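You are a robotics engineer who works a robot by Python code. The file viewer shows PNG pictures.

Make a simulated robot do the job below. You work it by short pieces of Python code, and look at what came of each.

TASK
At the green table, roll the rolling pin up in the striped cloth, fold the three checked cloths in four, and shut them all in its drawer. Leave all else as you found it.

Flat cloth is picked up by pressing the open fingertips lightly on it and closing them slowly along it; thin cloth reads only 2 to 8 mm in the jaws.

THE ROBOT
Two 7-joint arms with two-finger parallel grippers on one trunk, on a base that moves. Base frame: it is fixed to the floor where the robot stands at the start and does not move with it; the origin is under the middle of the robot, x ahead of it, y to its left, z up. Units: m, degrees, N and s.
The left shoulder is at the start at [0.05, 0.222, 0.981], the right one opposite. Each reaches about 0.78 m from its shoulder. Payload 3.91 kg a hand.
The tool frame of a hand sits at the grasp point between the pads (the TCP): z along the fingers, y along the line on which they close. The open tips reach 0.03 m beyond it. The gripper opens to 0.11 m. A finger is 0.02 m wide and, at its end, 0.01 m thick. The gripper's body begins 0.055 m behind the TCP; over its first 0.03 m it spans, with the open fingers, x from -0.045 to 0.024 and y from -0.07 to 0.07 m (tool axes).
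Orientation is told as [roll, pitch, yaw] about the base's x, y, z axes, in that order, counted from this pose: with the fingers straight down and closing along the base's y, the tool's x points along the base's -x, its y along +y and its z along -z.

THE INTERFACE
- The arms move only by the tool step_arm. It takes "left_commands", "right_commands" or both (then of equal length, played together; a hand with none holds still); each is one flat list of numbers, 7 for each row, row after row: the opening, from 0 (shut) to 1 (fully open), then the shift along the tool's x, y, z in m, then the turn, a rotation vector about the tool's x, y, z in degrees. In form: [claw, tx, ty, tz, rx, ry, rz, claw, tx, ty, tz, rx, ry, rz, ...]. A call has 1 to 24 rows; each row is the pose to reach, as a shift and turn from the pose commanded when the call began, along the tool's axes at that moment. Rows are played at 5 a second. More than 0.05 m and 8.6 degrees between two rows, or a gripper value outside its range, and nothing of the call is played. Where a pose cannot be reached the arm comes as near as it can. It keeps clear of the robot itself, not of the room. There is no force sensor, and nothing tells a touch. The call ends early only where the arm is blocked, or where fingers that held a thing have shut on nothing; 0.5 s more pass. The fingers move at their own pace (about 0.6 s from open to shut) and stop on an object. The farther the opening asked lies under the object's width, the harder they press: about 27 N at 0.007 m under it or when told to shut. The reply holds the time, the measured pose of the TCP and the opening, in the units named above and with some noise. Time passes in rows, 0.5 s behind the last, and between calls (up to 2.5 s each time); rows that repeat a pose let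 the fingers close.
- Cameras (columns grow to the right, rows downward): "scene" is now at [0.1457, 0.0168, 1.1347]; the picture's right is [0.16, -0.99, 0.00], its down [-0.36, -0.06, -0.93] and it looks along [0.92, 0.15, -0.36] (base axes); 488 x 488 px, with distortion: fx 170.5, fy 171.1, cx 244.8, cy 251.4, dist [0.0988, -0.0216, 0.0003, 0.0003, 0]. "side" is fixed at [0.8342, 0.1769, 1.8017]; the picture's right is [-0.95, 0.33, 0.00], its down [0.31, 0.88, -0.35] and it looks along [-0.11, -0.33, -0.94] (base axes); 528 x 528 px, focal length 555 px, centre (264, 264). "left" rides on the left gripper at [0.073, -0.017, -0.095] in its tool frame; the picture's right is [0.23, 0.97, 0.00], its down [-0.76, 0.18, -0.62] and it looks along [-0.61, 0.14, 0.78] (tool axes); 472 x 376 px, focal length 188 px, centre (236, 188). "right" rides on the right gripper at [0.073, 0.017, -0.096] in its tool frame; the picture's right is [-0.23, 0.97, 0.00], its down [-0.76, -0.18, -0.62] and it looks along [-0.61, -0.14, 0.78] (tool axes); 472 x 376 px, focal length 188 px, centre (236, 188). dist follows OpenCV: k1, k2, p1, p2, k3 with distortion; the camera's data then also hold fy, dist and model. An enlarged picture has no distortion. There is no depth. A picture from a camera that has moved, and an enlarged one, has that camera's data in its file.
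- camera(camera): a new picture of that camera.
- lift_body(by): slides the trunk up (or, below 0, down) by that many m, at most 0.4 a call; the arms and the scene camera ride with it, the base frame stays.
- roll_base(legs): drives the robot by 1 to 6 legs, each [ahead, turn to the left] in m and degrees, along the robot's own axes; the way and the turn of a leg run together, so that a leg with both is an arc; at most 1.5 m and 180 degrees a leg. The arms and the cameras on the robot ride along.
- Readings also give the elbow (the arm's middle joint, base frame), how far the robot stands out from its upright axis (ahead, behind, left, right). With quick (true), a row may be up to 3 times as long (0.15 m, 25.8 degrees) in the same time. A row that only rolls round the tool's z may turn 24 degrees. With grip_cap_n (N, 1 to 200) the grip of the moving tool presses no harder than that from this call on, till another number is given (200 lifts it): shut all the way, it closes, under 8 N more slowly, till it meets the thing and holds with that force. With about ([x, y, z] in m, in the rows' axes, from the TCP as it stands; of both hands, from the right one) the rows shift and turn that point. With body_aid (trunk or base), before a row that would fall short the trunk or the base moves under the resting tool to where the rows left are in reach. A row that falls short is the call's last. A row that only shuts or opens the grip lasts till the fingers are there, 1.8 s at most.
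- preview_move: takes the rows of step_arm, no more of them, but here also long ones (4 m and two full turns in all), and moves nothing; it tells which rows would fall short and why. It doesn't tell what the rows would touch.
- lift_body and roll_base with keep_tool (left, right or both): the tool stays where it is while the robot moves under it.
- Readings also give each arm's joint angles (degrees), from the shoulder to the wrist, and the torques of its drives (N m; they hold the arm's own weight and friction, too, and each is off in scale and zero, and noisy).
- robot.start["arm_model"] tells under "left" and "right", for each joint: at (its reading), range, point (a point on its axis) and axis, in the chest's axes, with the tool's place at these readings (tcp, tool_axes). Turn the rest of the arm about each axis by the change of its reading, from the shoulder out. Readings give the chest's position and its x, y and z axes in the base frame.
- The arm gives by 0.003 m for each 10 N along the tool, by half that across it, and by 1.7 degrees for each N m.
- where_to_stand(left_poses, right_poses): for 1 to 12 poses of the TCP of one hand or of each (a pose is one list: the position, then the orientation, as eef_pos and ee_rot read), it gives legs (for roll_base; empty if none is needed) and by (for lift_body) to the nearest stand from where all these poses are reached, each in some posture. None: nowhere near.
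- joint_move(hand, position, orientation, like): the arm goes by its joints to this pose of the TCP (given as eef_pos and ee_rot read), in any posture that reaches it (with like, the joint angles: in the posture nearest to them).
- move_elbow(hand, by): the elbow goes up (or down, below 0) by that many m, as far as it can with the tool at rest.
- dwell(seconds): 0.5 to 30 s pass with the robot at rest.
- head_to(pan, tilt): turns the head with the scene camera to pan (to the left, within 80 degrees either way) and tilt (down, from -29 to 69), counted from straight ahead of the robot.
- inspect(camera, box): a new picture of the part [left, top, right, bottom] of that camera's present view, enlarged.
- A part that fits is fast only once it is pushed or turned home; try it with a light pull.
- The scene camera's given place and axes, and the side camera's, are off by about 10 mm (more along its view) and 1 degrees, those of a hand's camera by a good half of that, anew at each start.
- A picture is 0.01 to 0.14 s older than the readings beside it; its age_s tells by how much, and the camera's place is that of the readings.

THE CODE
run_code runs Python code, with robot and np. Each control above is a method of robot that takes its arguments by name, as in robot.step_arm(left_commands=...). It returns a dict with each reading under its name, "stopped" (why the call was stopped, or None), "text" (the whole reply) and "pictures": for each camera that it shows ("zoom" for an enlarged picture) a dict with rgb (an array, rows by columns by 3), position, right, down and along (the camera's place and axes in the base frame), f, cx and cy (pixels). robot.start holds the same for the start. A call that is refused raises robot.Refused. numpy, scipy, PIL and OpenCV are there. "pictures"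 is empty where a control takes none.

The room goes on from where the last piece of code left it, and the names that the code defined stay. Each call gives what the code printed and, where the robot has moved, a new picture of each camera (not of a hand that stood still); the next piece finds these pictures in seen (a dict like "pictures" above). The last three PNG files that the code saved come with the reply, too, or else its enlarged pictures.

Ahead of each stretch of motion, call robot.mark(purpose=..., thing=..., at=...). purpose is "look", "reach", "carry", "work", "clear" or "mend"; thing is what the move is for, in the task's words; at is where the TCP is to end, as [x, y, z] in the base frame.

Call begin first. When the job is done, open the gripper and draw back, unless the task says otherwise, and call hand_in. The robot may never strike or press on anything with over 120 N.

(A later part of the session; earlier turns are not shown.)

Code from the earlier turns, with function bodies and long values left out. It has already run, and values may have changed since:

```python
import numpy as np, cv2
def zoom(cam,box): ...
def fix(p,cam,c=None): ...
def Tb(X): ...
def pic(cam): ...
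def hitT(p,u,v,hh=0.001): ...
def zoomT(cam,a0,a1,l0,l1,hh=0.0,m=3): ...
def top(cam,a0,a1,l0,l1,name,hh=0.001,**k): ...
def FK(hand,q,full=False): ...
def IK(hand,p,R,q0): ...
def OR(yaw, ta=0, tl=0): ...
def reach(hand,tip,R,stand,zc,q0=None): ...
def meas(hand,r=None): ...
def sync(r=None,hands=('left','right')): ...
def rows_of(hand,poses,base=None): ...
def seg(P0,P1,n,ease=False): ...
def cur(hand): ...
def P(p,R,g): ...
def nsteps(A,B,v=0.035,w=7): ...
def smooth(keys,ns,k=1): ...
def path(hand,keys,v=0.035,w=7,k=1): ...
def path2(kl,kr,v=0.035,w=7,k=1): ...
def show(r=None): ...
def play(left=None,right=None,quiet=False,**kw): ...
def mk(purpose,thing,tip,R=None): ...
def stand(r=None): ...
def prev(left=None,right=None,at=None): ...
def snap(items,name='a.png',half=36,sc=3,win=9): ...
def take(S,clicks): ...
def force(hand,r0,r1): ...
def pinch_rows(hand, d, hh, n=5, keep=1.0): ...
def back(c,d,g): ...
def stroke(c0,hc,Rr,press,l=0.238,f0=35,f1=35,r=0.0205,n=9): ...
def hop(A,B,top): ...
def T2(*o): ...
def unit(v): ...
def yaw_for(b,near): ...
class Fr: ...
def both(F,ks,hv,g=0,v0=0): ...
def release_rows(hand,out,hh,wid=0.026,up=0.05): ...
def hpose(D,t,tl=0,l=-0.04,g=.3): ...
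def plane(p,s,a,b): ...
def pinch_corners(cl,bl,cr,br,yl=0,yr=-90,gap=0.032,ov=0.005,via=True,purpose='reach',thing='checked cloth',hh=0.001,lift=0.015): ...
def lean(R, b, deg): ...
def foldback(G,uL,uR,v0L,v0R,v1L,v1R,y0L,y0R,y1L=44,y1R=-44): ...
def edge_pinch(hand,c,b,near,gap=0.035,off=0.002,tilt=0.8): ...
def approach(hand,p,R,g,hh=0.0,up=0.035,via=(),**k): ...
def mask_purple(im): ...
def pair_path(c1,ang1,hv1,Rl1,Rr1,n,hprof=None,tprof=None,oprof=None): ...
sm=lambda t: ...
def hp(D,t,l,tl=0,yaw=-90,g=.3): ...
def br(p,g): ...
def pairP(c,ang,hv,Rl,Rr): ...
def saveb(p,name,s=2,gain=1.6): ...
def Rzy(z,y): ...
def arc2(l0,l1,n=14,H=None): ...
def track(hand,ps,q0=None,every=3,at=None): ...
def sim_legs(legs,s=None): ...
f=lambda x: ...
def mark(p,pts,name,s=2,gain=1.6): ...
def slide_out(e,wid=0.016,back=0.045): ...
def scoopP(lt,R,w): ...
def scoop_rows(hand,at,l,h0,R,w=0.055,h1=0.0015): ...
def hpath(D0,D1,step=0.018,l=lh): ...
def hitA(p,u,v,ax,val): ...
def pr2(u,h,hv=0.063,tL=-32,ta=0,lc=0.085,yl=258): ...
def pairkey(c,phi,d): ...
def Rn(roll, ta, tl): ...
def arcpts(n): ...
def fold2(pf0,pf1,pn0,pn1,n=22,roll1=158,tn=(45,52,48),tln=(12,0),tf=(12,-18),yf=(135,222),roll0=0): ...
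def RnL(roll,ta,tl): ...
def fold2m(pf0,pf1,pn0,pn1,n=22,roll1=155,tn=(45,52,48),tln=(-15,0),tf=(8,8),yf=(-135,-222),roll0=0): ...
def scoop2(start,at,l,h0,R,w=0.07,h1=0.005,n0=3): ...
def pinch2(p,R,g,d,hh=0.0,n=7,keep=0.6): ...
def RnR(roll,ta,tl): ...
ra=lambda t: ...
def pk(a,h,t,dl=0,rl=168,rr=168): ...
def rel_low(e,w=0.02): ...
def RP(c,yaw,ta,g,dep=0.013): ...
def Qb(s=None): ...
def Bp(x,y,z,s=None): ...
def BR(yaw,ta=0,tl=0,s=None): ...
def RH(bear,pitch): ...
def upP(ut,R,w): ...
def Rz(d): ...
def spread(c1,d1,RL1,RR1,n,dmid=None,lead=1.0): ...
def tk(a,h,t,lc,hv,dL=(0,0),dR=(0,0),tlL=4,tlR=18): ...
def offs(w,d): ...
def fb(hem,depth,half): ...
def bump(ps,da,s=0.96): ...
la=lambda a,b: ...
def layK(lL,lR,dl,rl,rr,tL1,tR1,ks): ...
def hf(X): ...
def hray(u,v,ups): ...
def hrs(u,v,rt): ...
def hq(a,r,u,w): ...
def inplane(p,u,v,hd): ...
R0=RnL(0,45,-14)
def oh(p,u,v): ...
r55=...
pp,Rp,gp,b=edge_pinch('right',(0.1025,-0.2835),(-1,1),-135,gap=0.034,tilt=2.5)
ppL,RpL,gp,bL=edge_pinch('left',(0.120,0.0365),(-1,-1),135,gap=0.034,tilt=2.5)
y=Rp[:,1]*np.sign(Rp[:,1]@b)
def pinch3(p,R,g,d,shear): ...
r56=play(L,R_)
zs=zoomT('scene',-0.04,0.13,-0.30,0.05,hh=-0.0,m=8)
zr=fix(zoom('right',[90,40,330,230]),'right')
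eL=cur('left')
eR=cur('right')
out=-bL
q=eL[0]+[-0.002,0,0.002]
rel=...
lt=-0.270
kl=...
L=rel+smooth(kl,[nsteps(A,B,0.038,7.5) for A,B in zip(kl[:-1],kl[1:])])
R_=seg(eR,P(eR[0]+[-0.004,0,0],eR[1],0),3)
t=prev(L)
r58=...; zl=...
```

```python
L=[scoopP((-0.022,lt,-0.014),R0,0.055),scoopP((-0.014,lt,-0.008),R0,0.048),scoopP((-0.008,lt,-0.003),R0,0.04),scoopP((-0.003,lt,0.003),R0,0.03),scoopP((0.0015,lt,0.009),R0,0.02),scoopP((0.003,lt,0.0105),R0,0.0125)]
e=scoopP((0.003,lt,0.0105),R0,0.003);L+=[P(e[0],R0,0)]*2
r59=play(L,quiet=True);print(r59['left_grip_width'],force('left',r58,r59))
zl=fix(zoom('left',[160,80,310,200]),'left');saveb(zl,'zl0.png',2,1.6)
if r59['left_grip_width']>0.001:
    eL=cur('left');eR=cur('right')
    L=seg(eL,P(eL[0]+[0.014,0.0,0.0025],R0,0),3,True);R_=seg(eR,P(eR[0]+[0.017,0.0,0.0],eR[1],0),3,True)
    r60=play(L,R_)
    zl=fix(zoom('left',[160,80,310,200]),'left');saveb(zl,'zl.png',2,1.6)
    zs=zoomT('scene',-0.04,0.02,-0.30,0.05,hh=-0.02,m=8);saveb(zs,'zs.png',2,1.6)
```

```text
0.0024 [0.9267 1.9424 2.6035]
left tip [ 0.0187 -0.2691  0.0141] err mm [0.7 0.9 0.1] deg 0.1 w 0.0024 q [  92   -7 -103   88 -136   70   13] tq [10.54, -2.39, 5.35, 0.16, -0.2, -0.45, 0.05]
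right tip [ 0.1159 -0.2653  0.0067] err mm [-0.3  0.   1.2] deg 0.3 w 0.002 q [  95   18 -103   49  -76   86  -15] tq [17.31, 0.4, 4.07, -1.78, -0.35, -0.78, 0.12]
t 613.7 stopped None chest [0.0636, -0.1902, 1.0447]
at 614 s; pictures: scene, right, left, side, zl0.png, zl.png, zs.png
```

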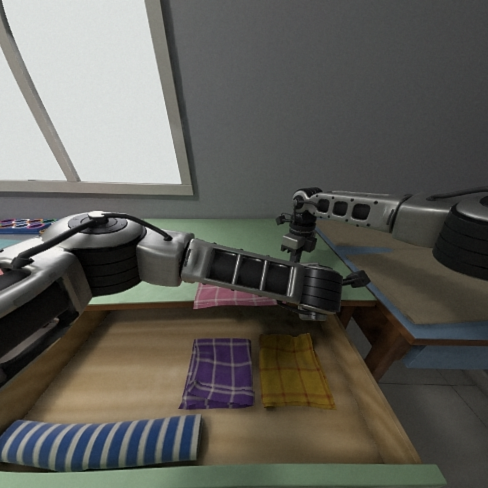

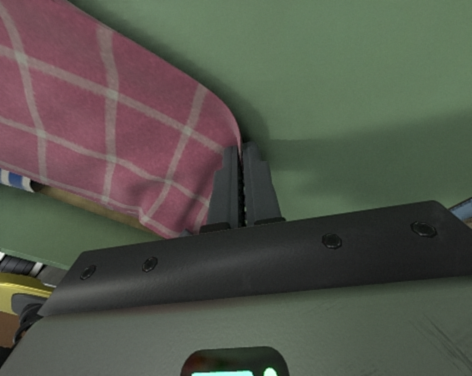

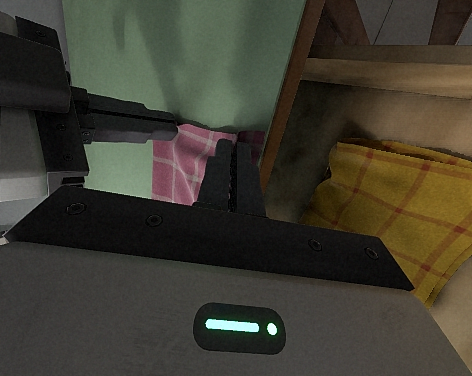

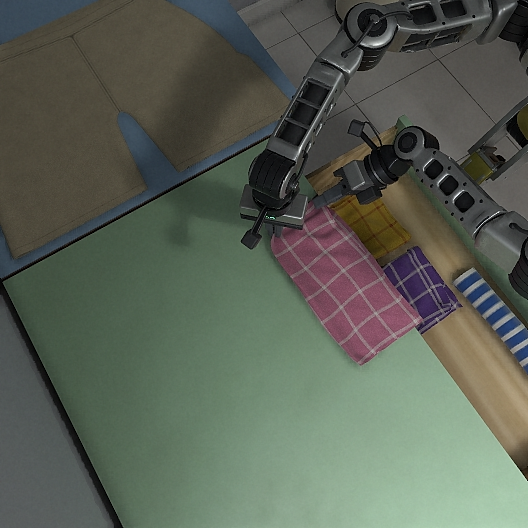

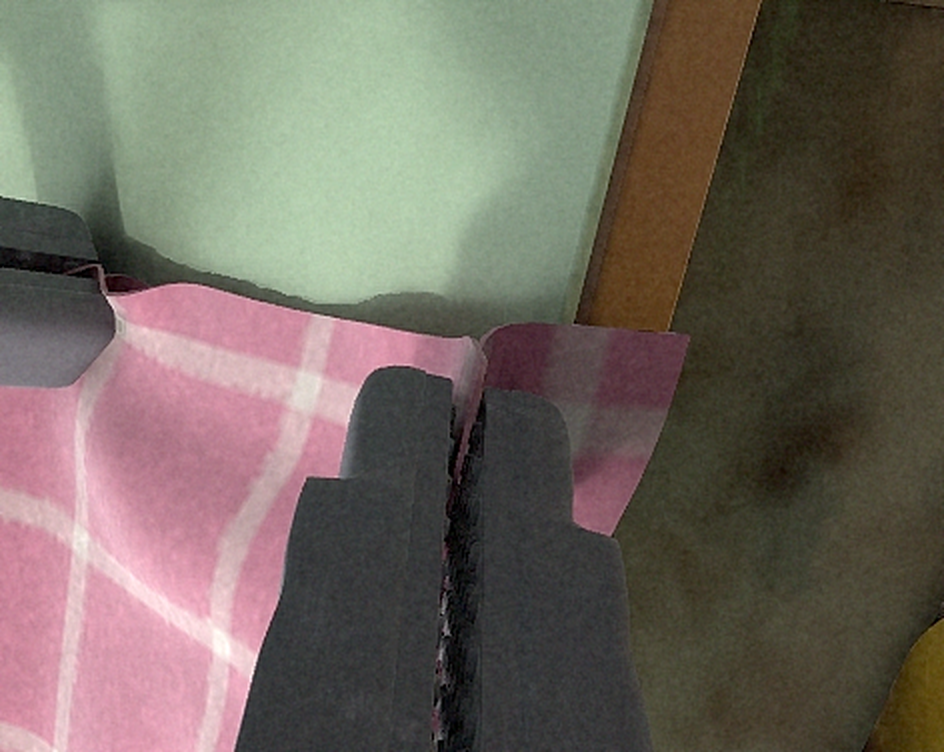

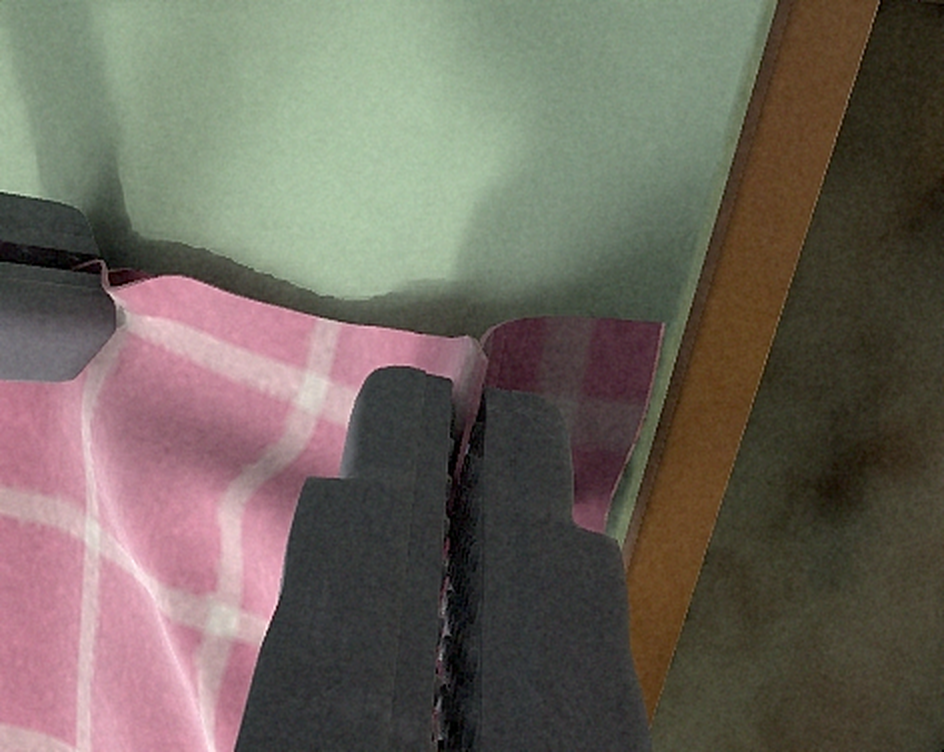

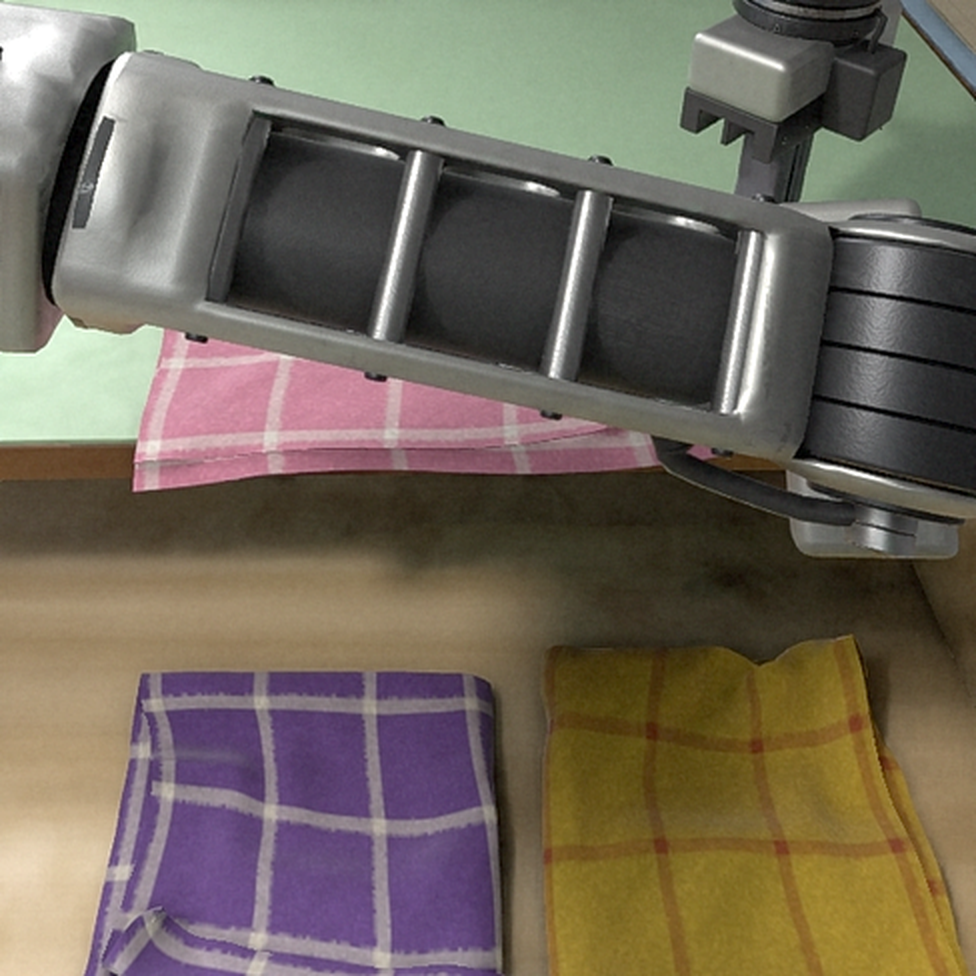

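```python
eL=cur('left');eR=cur('right');out=-b
q=eR[0]+[0,0,0.003]
R_=[P(q+out*0.004,eR[1],0.012/0.11),P(q+out*0.009+[0,0,0.003],eR[1],0.022/0.11),P(q+out*0.014+[0,0,0.012],eR[1],0.03/0.11),P(q+out*0.013+[0,0,0.026],eR[1],gp),P(q+out*0.006+[-0.003,0,0.032],eR[1],gp)]
L=[P((0.018,lt,0.0115),R0,0),P((0.018,lt,0.0095),R0,0),P((0.018,lt,0.0095),R0,0),P((0.018,lt,0.0095),R0,0),P((0.015,lt,0.0095),R0,0),P((0.010,lt,0.0095),R0,0),P((0.004,lt,0.0085),R0,0),P((-0.001,lt,0.007),R0,0),P((-0.005,lt,0.007),R0,0)]
r61=play(L,R_);print(force('left',r60,r61))
zl=fix(zoom('left',[130,70,330,230]),'left');saveb(zl,'zl.png',2,1.6)
zr=fix(zoom('right',[110,60,310,220]),'right');saveb(zr,'zr.png',2,1.6)
zd=top('side',-0.08,0.2,-0.31,0.09,'td.png',grid=0.02,gain=1.2)
```

```text
left tip [-0.0054 -0.2701  0.0091] err mm [-0.4 -0.1  2.1] deg 0.4 w 0.0024 q [  91   -8 -104   92 -138   73   17] tq [8.92, -0.36, 4.02, 0.3, 0.24, -0.21, 0.04]
right tip [ 0.1179 -0.2698  0.0404] err mm [ 0.4 -0.3 -0.1] deg 0.1 w 0.0343 q [  98   18 -102   48  -75   89  -16] tq [17.03, -0.77, 4.11, -1.39, 0.11, 0.02, 0.06]
t 616.0 stopped None chest [0.0636, -0.1901, 1.0444]
[ 0.2396 -3.763   2.7923]
at 616 s; pictures: scene, right, left, side, zl.png, zr.png, td.png
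```

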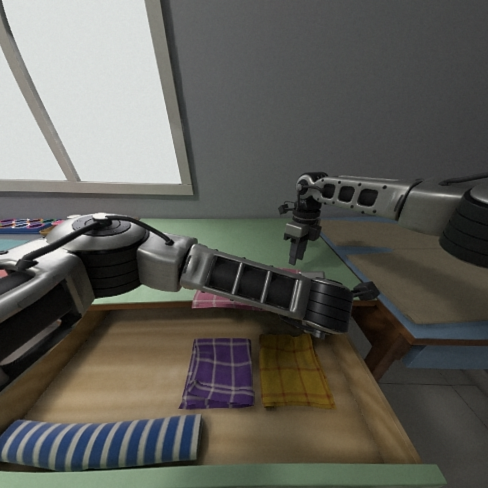

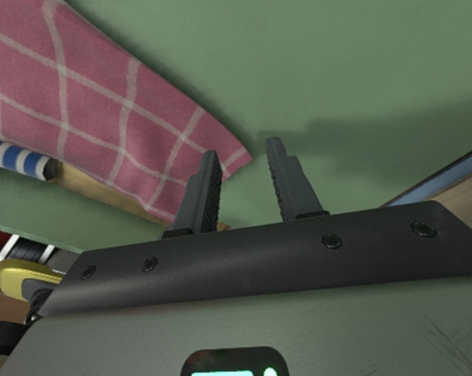

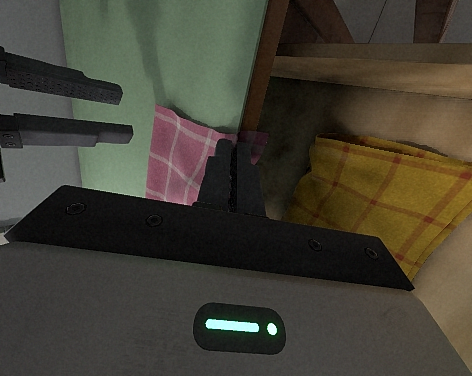

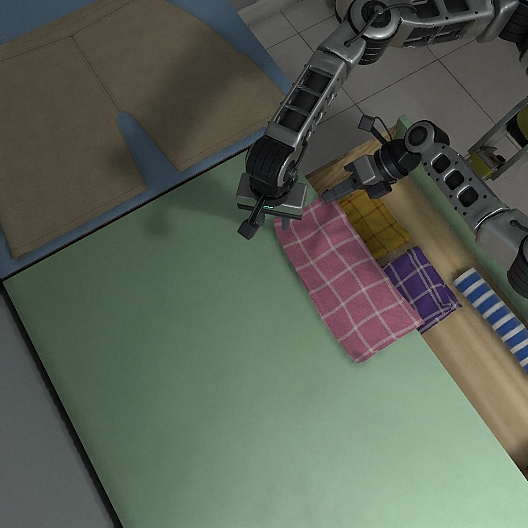

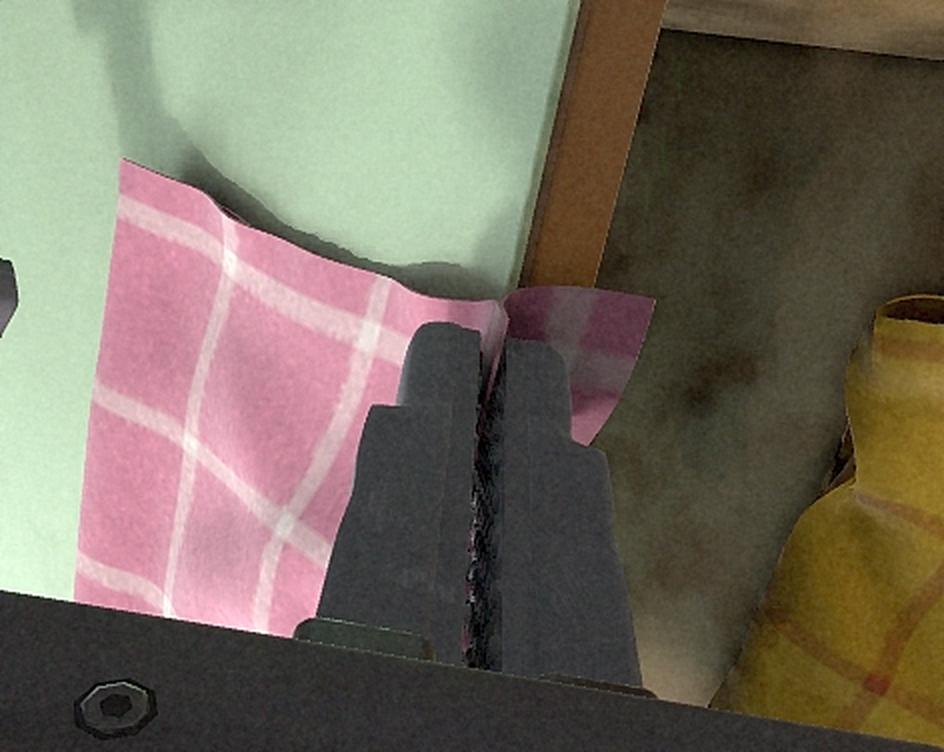

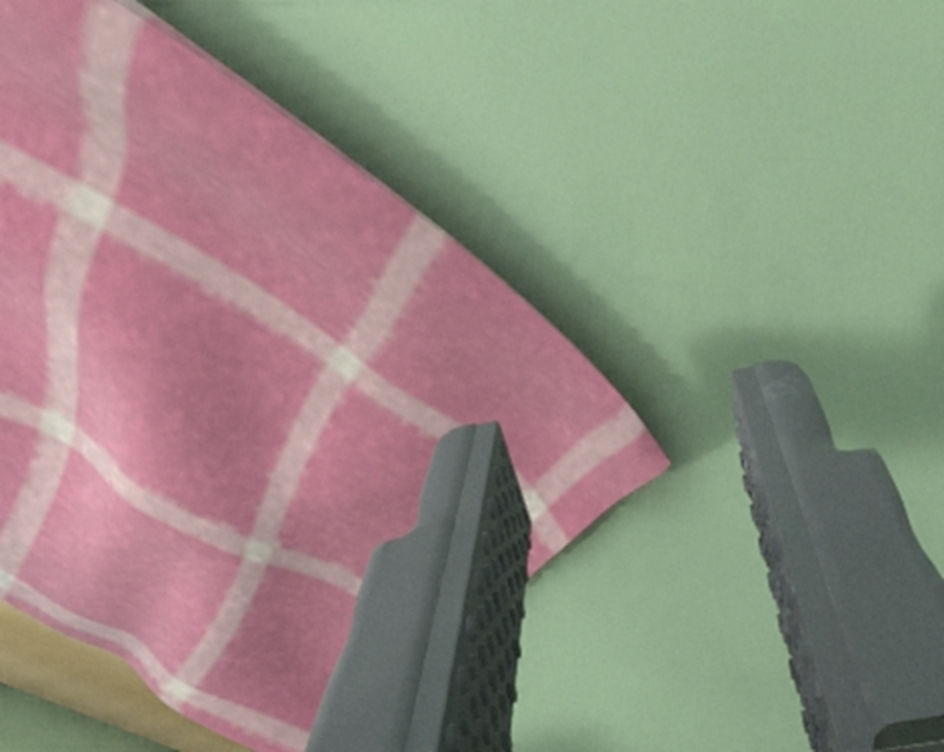

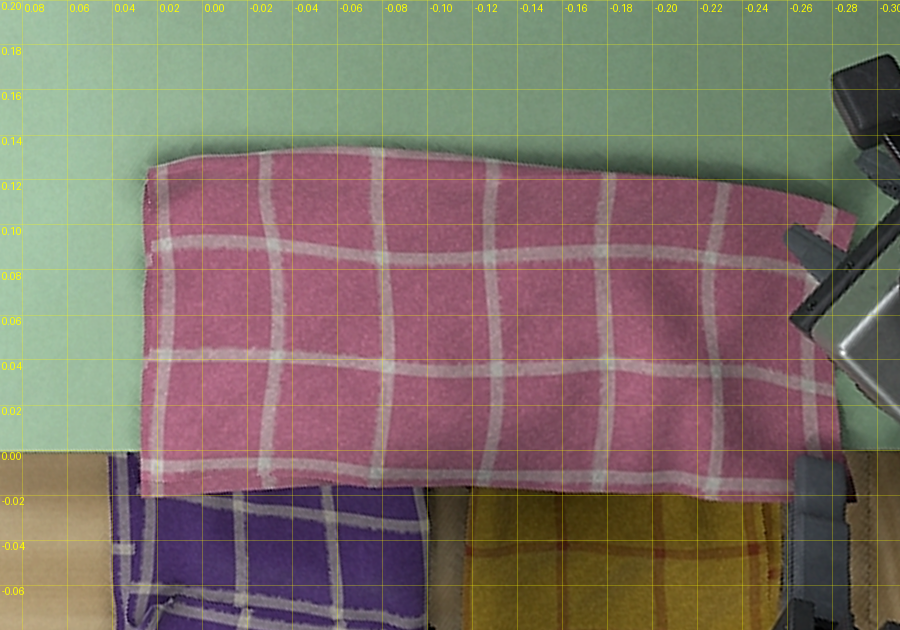

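```python
cf,e_=T2((zr,2,670,463),(zl,2,121,158));print(cf,e_)
from scipy.spatial import cKDTree
def boxpts(x0,x1,y0,y1,z0,z1,s=0.006):
    g=np.stack(np.meshgrid(*[np.linspace(a,b_,max(2,int((b_-a)/s)+1)) for a,b_ in((x0,x1),(y0,y1),(z0,z1))],indexing='ij'),-1).reshape(-1,3);return g
def handpts(hd,w=0.0):
    sy=-0.017 if hd=='left' else 0.017
    return np.vstack([boxpts(-0.01,0.01,-0.012-w/2,0.012+w/2,-0.085,0),boxpts(-0.045,0.024,-0.07,0.07,-0.115,-0.085),boxpts(-0.045,0.03,-0.06,0.06,-0.15,-0.115),boxpts(-0.036,0.036,-0.036,0.036,-0.25,-0.15),boxpts(0.06,0.10,sy-0.018,sy+0.018,-0.16,-0.118)])
HL,HR=handpts('left'),handpts('right')
def gapLR(L,R_):
    return np.round([cKDTree(l[0]+HL@l[1].T).query(r[0]+HR@r[1].T)[0].min()*1000 for l,r in zip(L,R_)]).astype(int)
Ly,Ry=fold2((0.110,0.063),(0.107,-0.214),(-0.007,0.057),(-0.003,-0.224),n=23,roll1=155,tn=(45,52,48),tln=(14,0),tf=(12,-13),yf=(135,222))
print('yellow',gapLR(bump(Ly,0.005),bump(Ry,0.009)))
for tn,tf in(((45,52,48),(12,13)),((45,56,50),(4,13)),((45,58,52),(0,13))):
    L,R_=fold2m((0.092,-0.273),(0.099,0.004),(-0.005,-0.27),(0.002,0.010),n=23,roll1=155,tn=tn,tln=(-14,0),tf=tf,yf=(-135,-222))
    print(tn,tf,gapLR(bump(L,0.007),bump(R_,0.006)))
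```

```text
[ 0.1081 -0.2857  0.0136] [0.0001, 0.0001]
yellow [45 45 45 46 49 53 58 64 72 72 73 74 77 78 80 76 67 60 54 50 46 42 37]
(45, 52, 48) (12, 13) [26 26 28 29 32 36 42 49 57 59 59 61 64 66 68 64 55 47 41 37 34 29 24]
(45, 56, 50) (4, 13) [27 29 32 34 38 44 50 58 66 75 77 78 80 79 77 76 70 63 58 53 49 44 39]
(45, 58, 52) (0, 13) [28 30 34 37 42 47 55 62 71 76 78 79 80 80 78 77 76 71 66 62 58 53 49]
at 616 s; pictures: none, as the robot has not moved
```

```python
pp,Rp,gp,b=edge_pinch('right',(0.1065,-0.287),(-1,1),-135,gap=0.032,tilt=2.0)
mk('reach','pink checked cloth',pp,Rp)
R_=path('right',[P(pp+[0.002,0,0.022],Rp,gp),P(pp,Rp,gp)],v=0.012)+pinch2(pp,Rp,gp,b,keep=0.7)
L=[P(cur('left')[0]+[0,0,0.002],R0,0)]
r62=play(L,R_);print(force('right',r61,r62))
zl=fix(zoom('left',[130,70,330,230]),'left');saveb(zl,'zl.png',2,1.6)
zr=fix(zoom('right',[150,70,330,210]),'right');saveb(zr,'zr.png',2,1.6)
zd=top('side',-0.08,0.2,-0.31,0.09,'td.png',grid=0.02,gain=1.2)
```

```text
left tip [-0.0058 -0.2699  0.0096] err mm [-0.8  0.1  0.6] deg 0.1 w 0.0024 q [  91   -8 -104   92 -138   73   17] tq [10.23, 0.33, 4.89, 0.04, -0.41, -0.04, 0.0]
right tip [ 0.091  -0.271   0.0036] err mm [ 1.3 -0.8  3.6] deg 0.3 w 0.0031 q [  96   25 -103   63  -78   83   -8] tq [13.51, -0.51, 3.55, -0.24, 0.25, -0.07, 0.12]
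t 618.7 stopped None chest [0.0634, -0.1901, 1.0444]
[ 1.5159 -0.6176  5.4043]
at 619 s; pictures: scene, right, side, zl.png, zr.png, td.png
```

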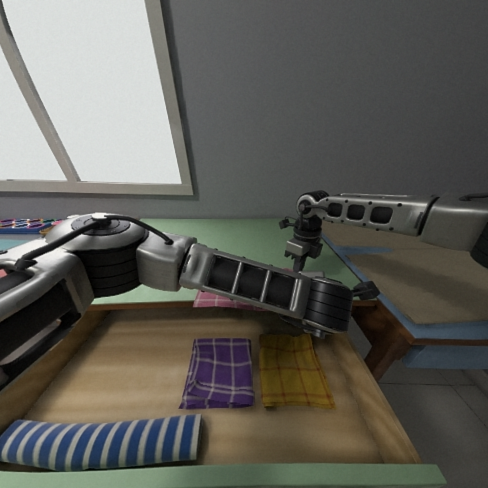

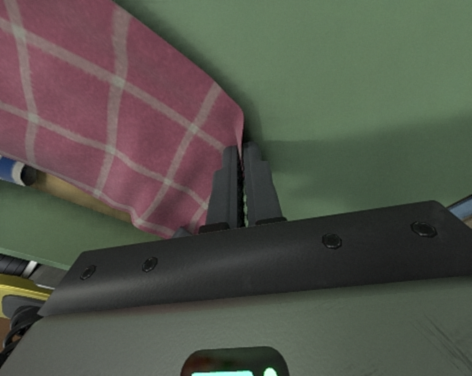

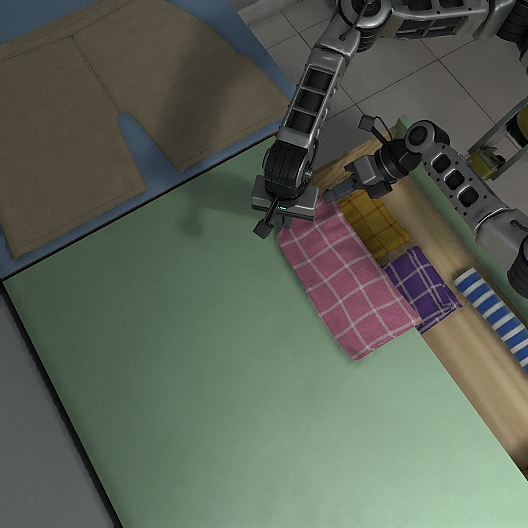

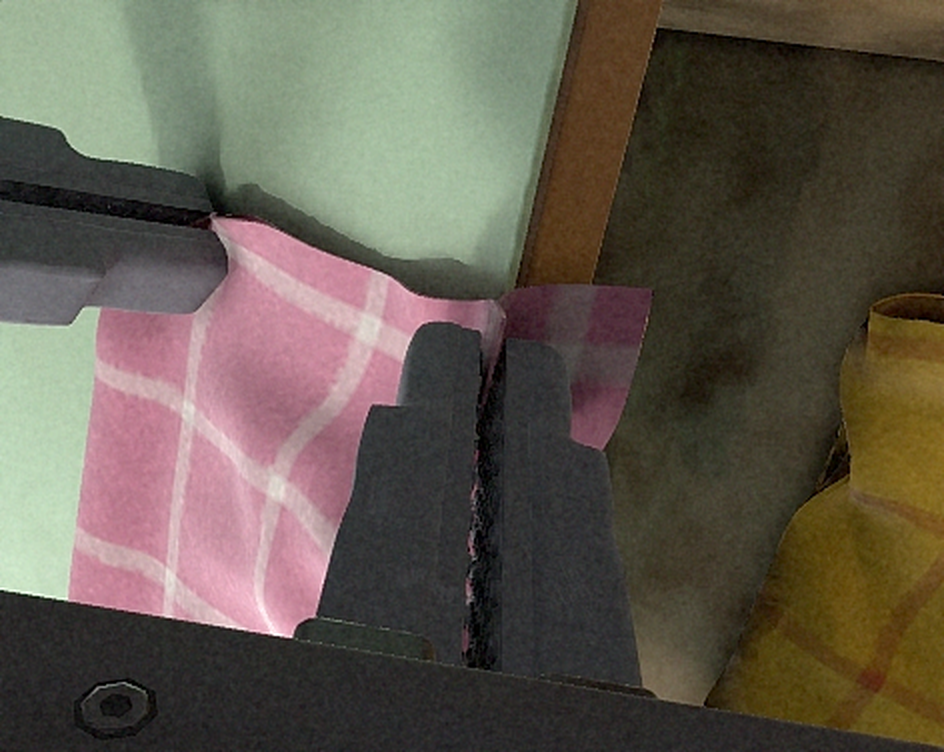

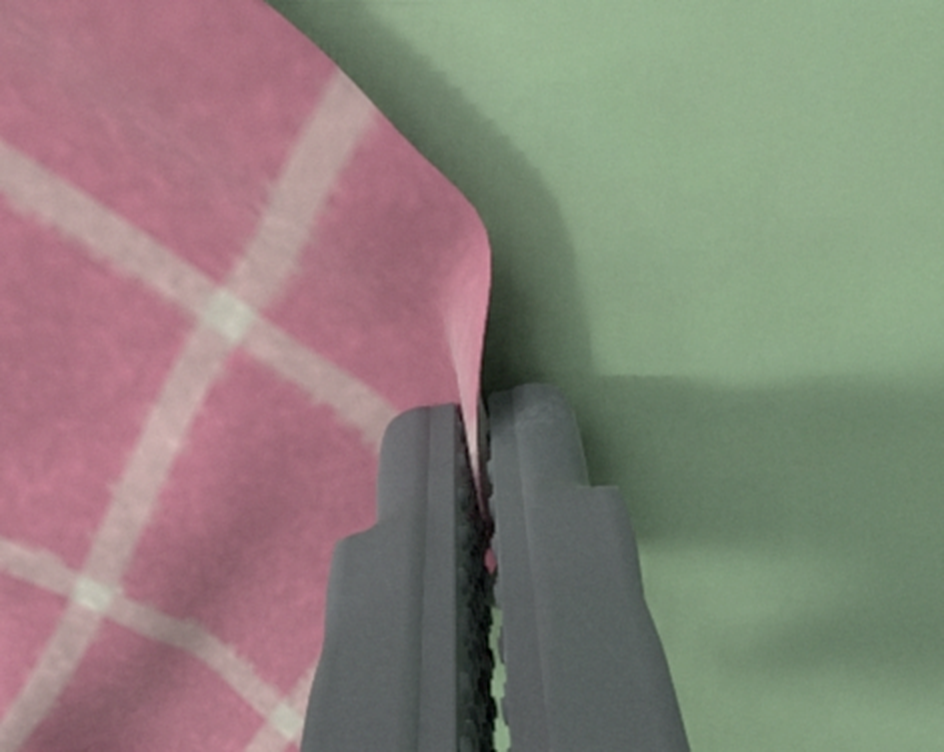

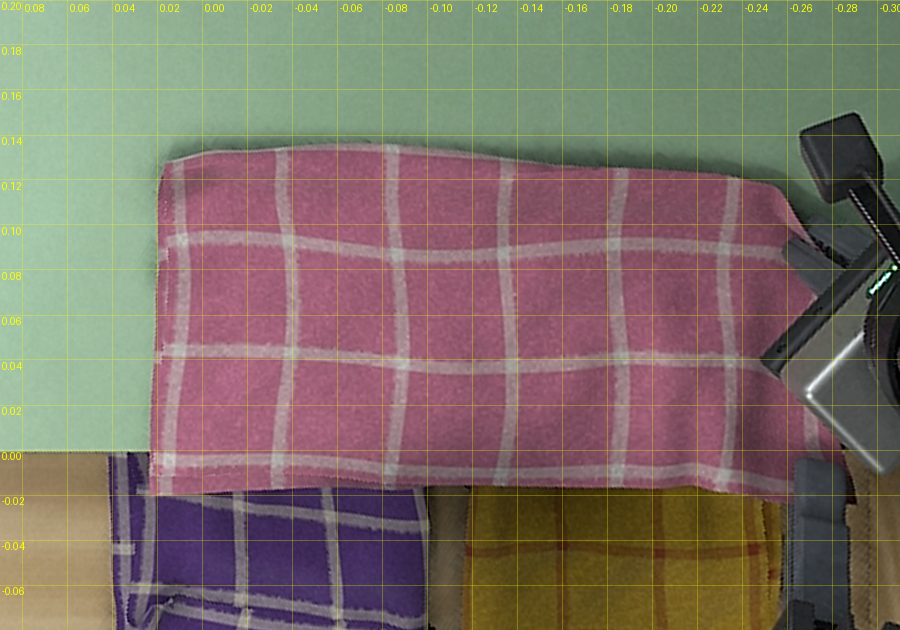

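```python
pf=cur('right')[0];pn=cur('left')[0]
L,R_=fold2m((pf[0],pf[1]),(0.099,-0.002),(pn[0],pn[1]),(0.002,0.005),n=23,roll1=155,tn=(45,55,49),tln=(-14,0),tf=(7,13),yf=(-135,-222))
L=bump(L,0.010);R_=bump(R_,0.008)
for i in range(3): L[i]=P(L[i][0]+[0,0,0.005-0.002*i],L[i][1],0)
print(gapLR(L,R_),L[0][0],R_[0][0],L[-1][0],R_[-1][0])
track('left',L,every=6);track('right',R_,every=6);t=prev(L,R_)
if 'every row' in t:
    mk('work','pink checked cloth',R_[-1][0],R_[-1][1])
    r63=play(L,R_)
    zl=fix(zoom('left',[90,20,390,260]),'left');saveb(zl,'zl.png',2,1.5)
    zr=fix(zoom('right',[90,20,390,260]),'right');saveb(zr,'zr.png',2,1.6)
    zs=zoomT('scene',-0.04,0.13,-0.17,0.06,hh=-0.0,m=8);saveb(zs,'zs.png',2,1.4)
```

```text
[24 26 28 30 34 39 45 52 61 69 71 73 76 76 75 72 64 57 51 47 43 37 32] [-0.0024 -0.2647  0.0187] [ 0.0918 -0.265   0.0127] [0.002 0.005 0.014] [ 0.099 -0.002  0.013]
0 [  91.   -7. -102.   93. -138.   75.   22.] 0.0 elbow [-0.131  0.068  0.227] wrist [-0.156 -0.214  0.168]
6 [  88.    3.  -91.  104. -144.   89.   54.] 0.0 elbow [-0.127  0.116  0.215] wrist [-0.163 -0.17   0.212]
12 [  80.   18.  -79.  120. -149.   98.   84.] 0.0 elbow [-0.14   0.197  0.182] wrist [-0.168 -0.085  0.237]
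18 [  62.   31.  -72.  126. -159.   97.  115.] 0.0 elbow [-0.187  0.257  0.109] wrist [-0.164 -0.021  0.183]
22 [  53.   35.  -67.  128. -163.   96.  137.] 0.0 elbow [-0.218  0.277  0.079] wrist [-0.164  0.005  0.158]
0 [  98.   25. -104.   64.  -79.   83.   -3.] 0.0 elbow [-0.146 -0.43   0.26 ] wrist [ 0.091 -0.267  0.233]
6 [ 103.   18. -101.   60.  -74.   86.   22.] 0.0 elbow [-0.14  -0.397  0.288] wrist [ 0.09  -0.224  0.294]
12 [ 105.    4. -100.   48.  -71.   86.   48.] 0.0 elbow [-0.134 -0.324  0.3  ] wrist [ 0.088 -0.141  0.326]
18 [  98.   -6. -102.   41.  -72.   76.   73.] 0.0 elbow [-0.132 -0.272  0.265] wrist [ 0.081 -0.077  0.259]
22 [  95.  -10. -104.   39.  -72.   71.   89.] 0.0 elbow [-0.134 -0.252  0.247] wrist [ 0.072 -0.051  0.226]
every row is in reach
left tip [0.002  0.0052 0.0147] err mm [0.  0.2 0.7] deg 0.3 w 0.0024 q [  60   37  -74  128 -160   94  143] tq [8.98, -0.01, 3.77, 1.66, -0.32, -0.06, -0.11]
right tip [ 0.0993 -0.0027  0.0135] err mm [ 0.3 -0.7  0.5] deg 0.1 w 0.0034 q [  95  -10 -104   39  -72   70   89] tq [15.68, 0.01, 3.56, -1.98, -0.05, -0.46, 0.05]
t 623.9 stopped None chest [0.0637, -0.1904, 1.0446]
at 624 s; pictures: scene, right, left, side, zl.png, zr.png, zs.png
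```

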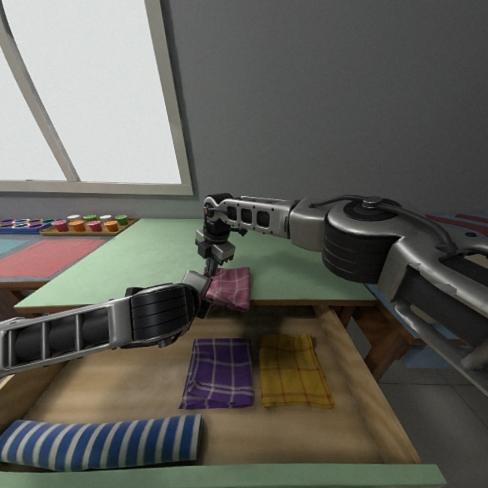

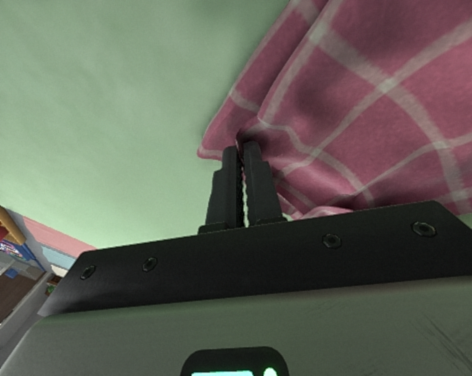

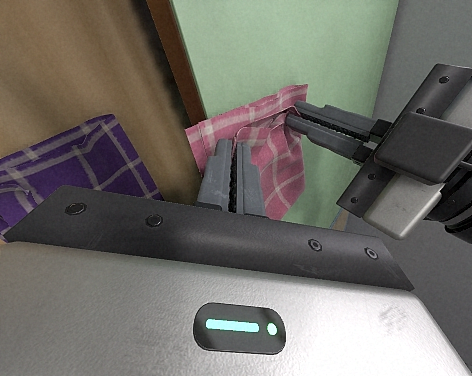

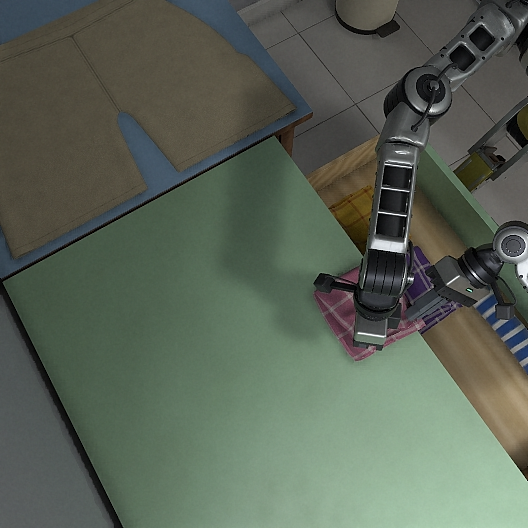

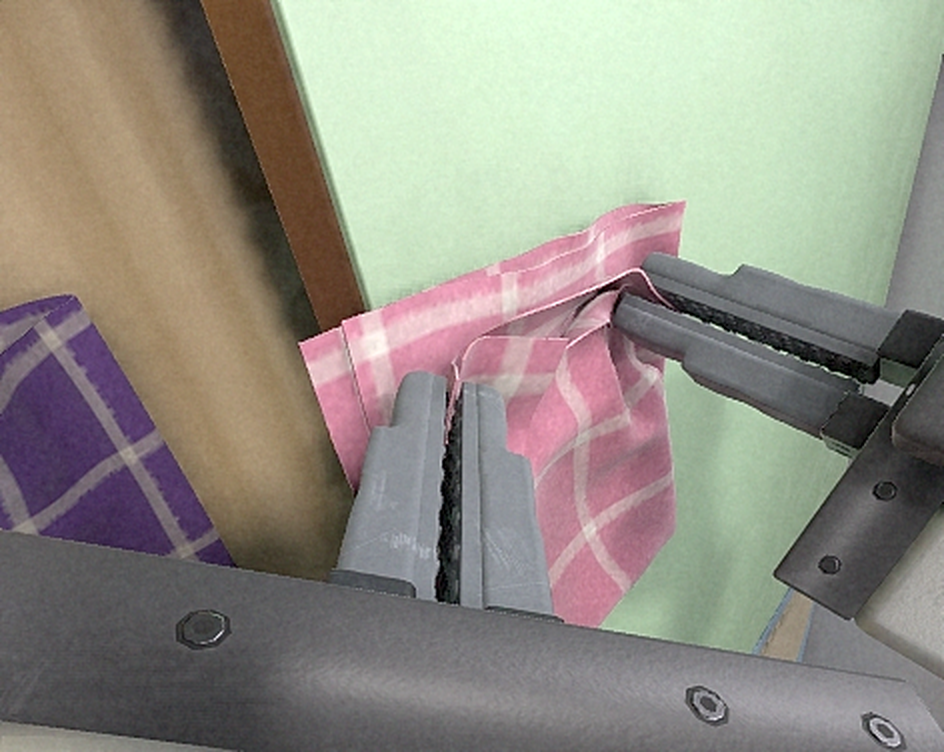

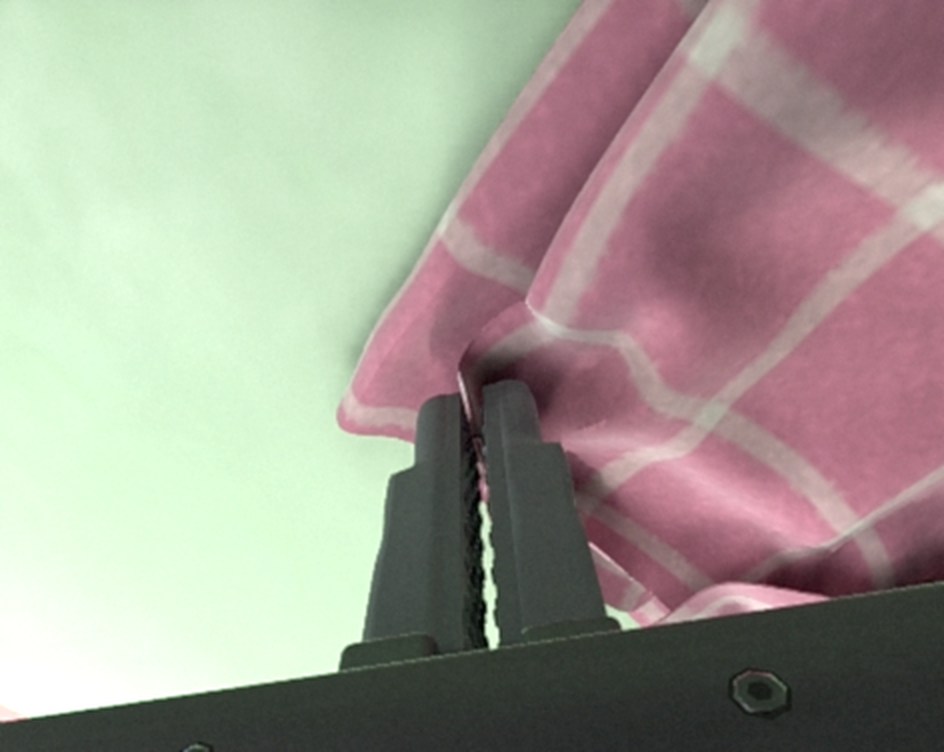

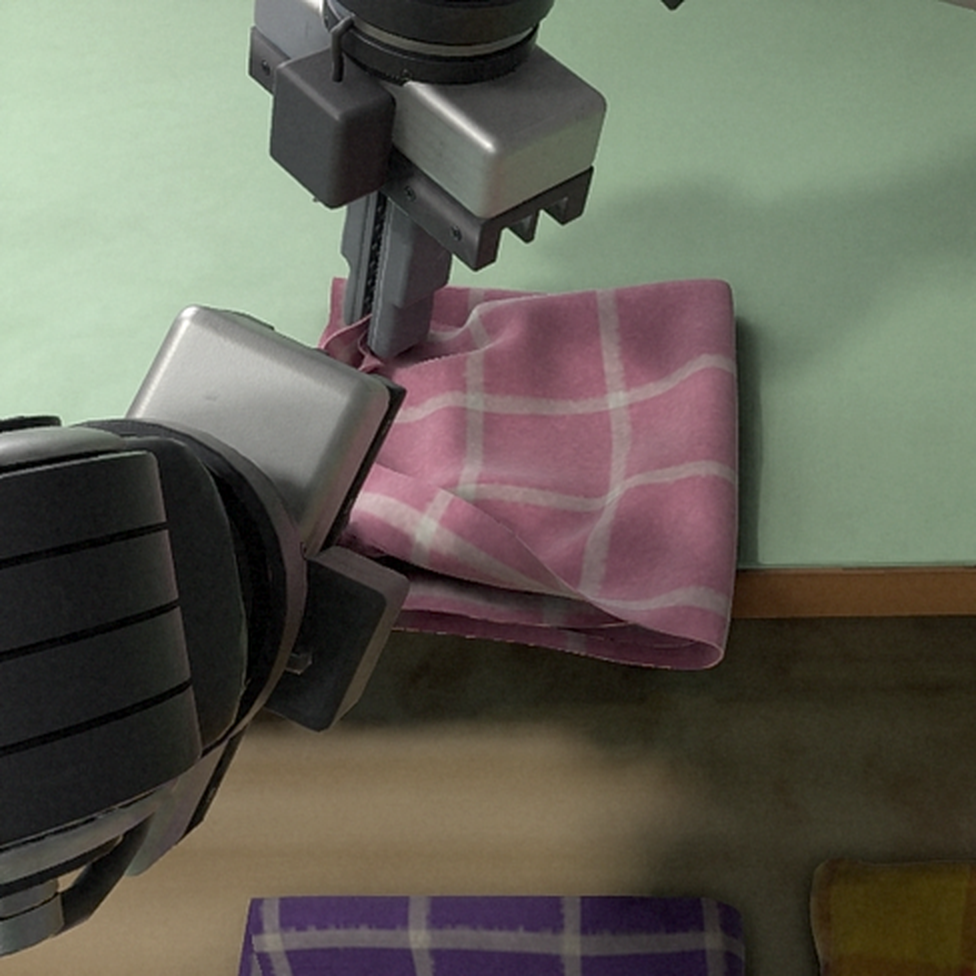

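```python
print('base near',hitT(zl,300/2,343/2,-0.005),hitT(zl,343/2,322/2,0.003),'base far',hitT(zl,685/2,202/2,0.012),hitT(zr,338/2,415/2,0.012),T2((zl,2,685,202),(zr,2,338,415)))
print('base mid',hitT(zl,490/2,268/2,0.002))
print('top edge',hitT(zl,470/2,340/2,0.012),hitT(zl,540/2,308/2,0.008),hitT(zl,635/2,270/2,0.015))
print('fold near',hitT(zs,728/2,630/2,0.005),'fold far',hitT(zs,733/2,290/2,0.008), 'low hem',[oh(zs,u,v) for u,v in((420,632),(560,650),(680,668))])
```

```text
base near [-0.0175  0.0295 -0.005 ] [-0.0101  0.0319  0.003 ] base far [0.1348 0.016  0.012 ] [0.1279 0.0206 0.012 ] (array([0.1279, 0.0177, 0.0152]), [0.0, 0.0])
base mid [0.0409 0.0258 0.002 ]
top edge [0.018  0.0164 0.012 ] [0.0524 0.0108 0.008 ] [0.094  0.0071 0.015 ]
fold near [-0.0291 -0.12    0.005 ] fold far [ 0.1262 -0.1268  0.008 ] low hem [(0.0184, -0.03), (0.0239, -0.071), (0.0293, -0.106)]
at 624 s; pictures: none, as the robot has not moved
```

```python
eL=cur('left');eR=cur('right')
eL2=P(eL[0]+[0.0,0.0055,0],eL[1],0);eR2=P(eR[0]+[0.002,0.004,0],eR[1],0)
so=slide_out(eL2,wid=0.026,back=0.042)
L=seg(eL,eL2,2)+so[1:];R_=seg(eR,eR2,2)
print(gapLR(L,R_+[R_[-1]]*5))
mk('clear','pink checked cloth',L[-1][0],L[-1][1])
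r64=play(L,R_)
zl=fix(zoom('left',[120,20,400,240]),'left');saveb(zl,'zl.png',2,1.4)
zs=zoomT('scene',-0.04,0.13,-0.17,0.06,hh=-0.0,m=8);saveb(zs,'zs.png',2,1.4)
```

```text
[33 35 32 28 38 48 49]
left tip [-0.0234  0.0059  0.0496] err mm [-0.9  0.5 -0.1] deg 0.2 w 0.0262 q [  63   37  -71  134 -155  102  144] tq [9.63, -0.17, 4.42, 1.11, -0.63, -0.11, -0.05]
right tip [0.1019 0.0015 0.0136] err mm [ 0.9 -0.5  0.6] deg 0.1 w 0.0031 q [  95  -12 -103   36  -72   71   88] tq [16.12, 0.62, 3.2, -1.43, 0.05, -0.26, 0.07]
t 625.8 stopped None chest [0.0638, -0.1901, 1.0445]
at 626 s; pictures: scene, right, left, side, zl.png, zs.png
```

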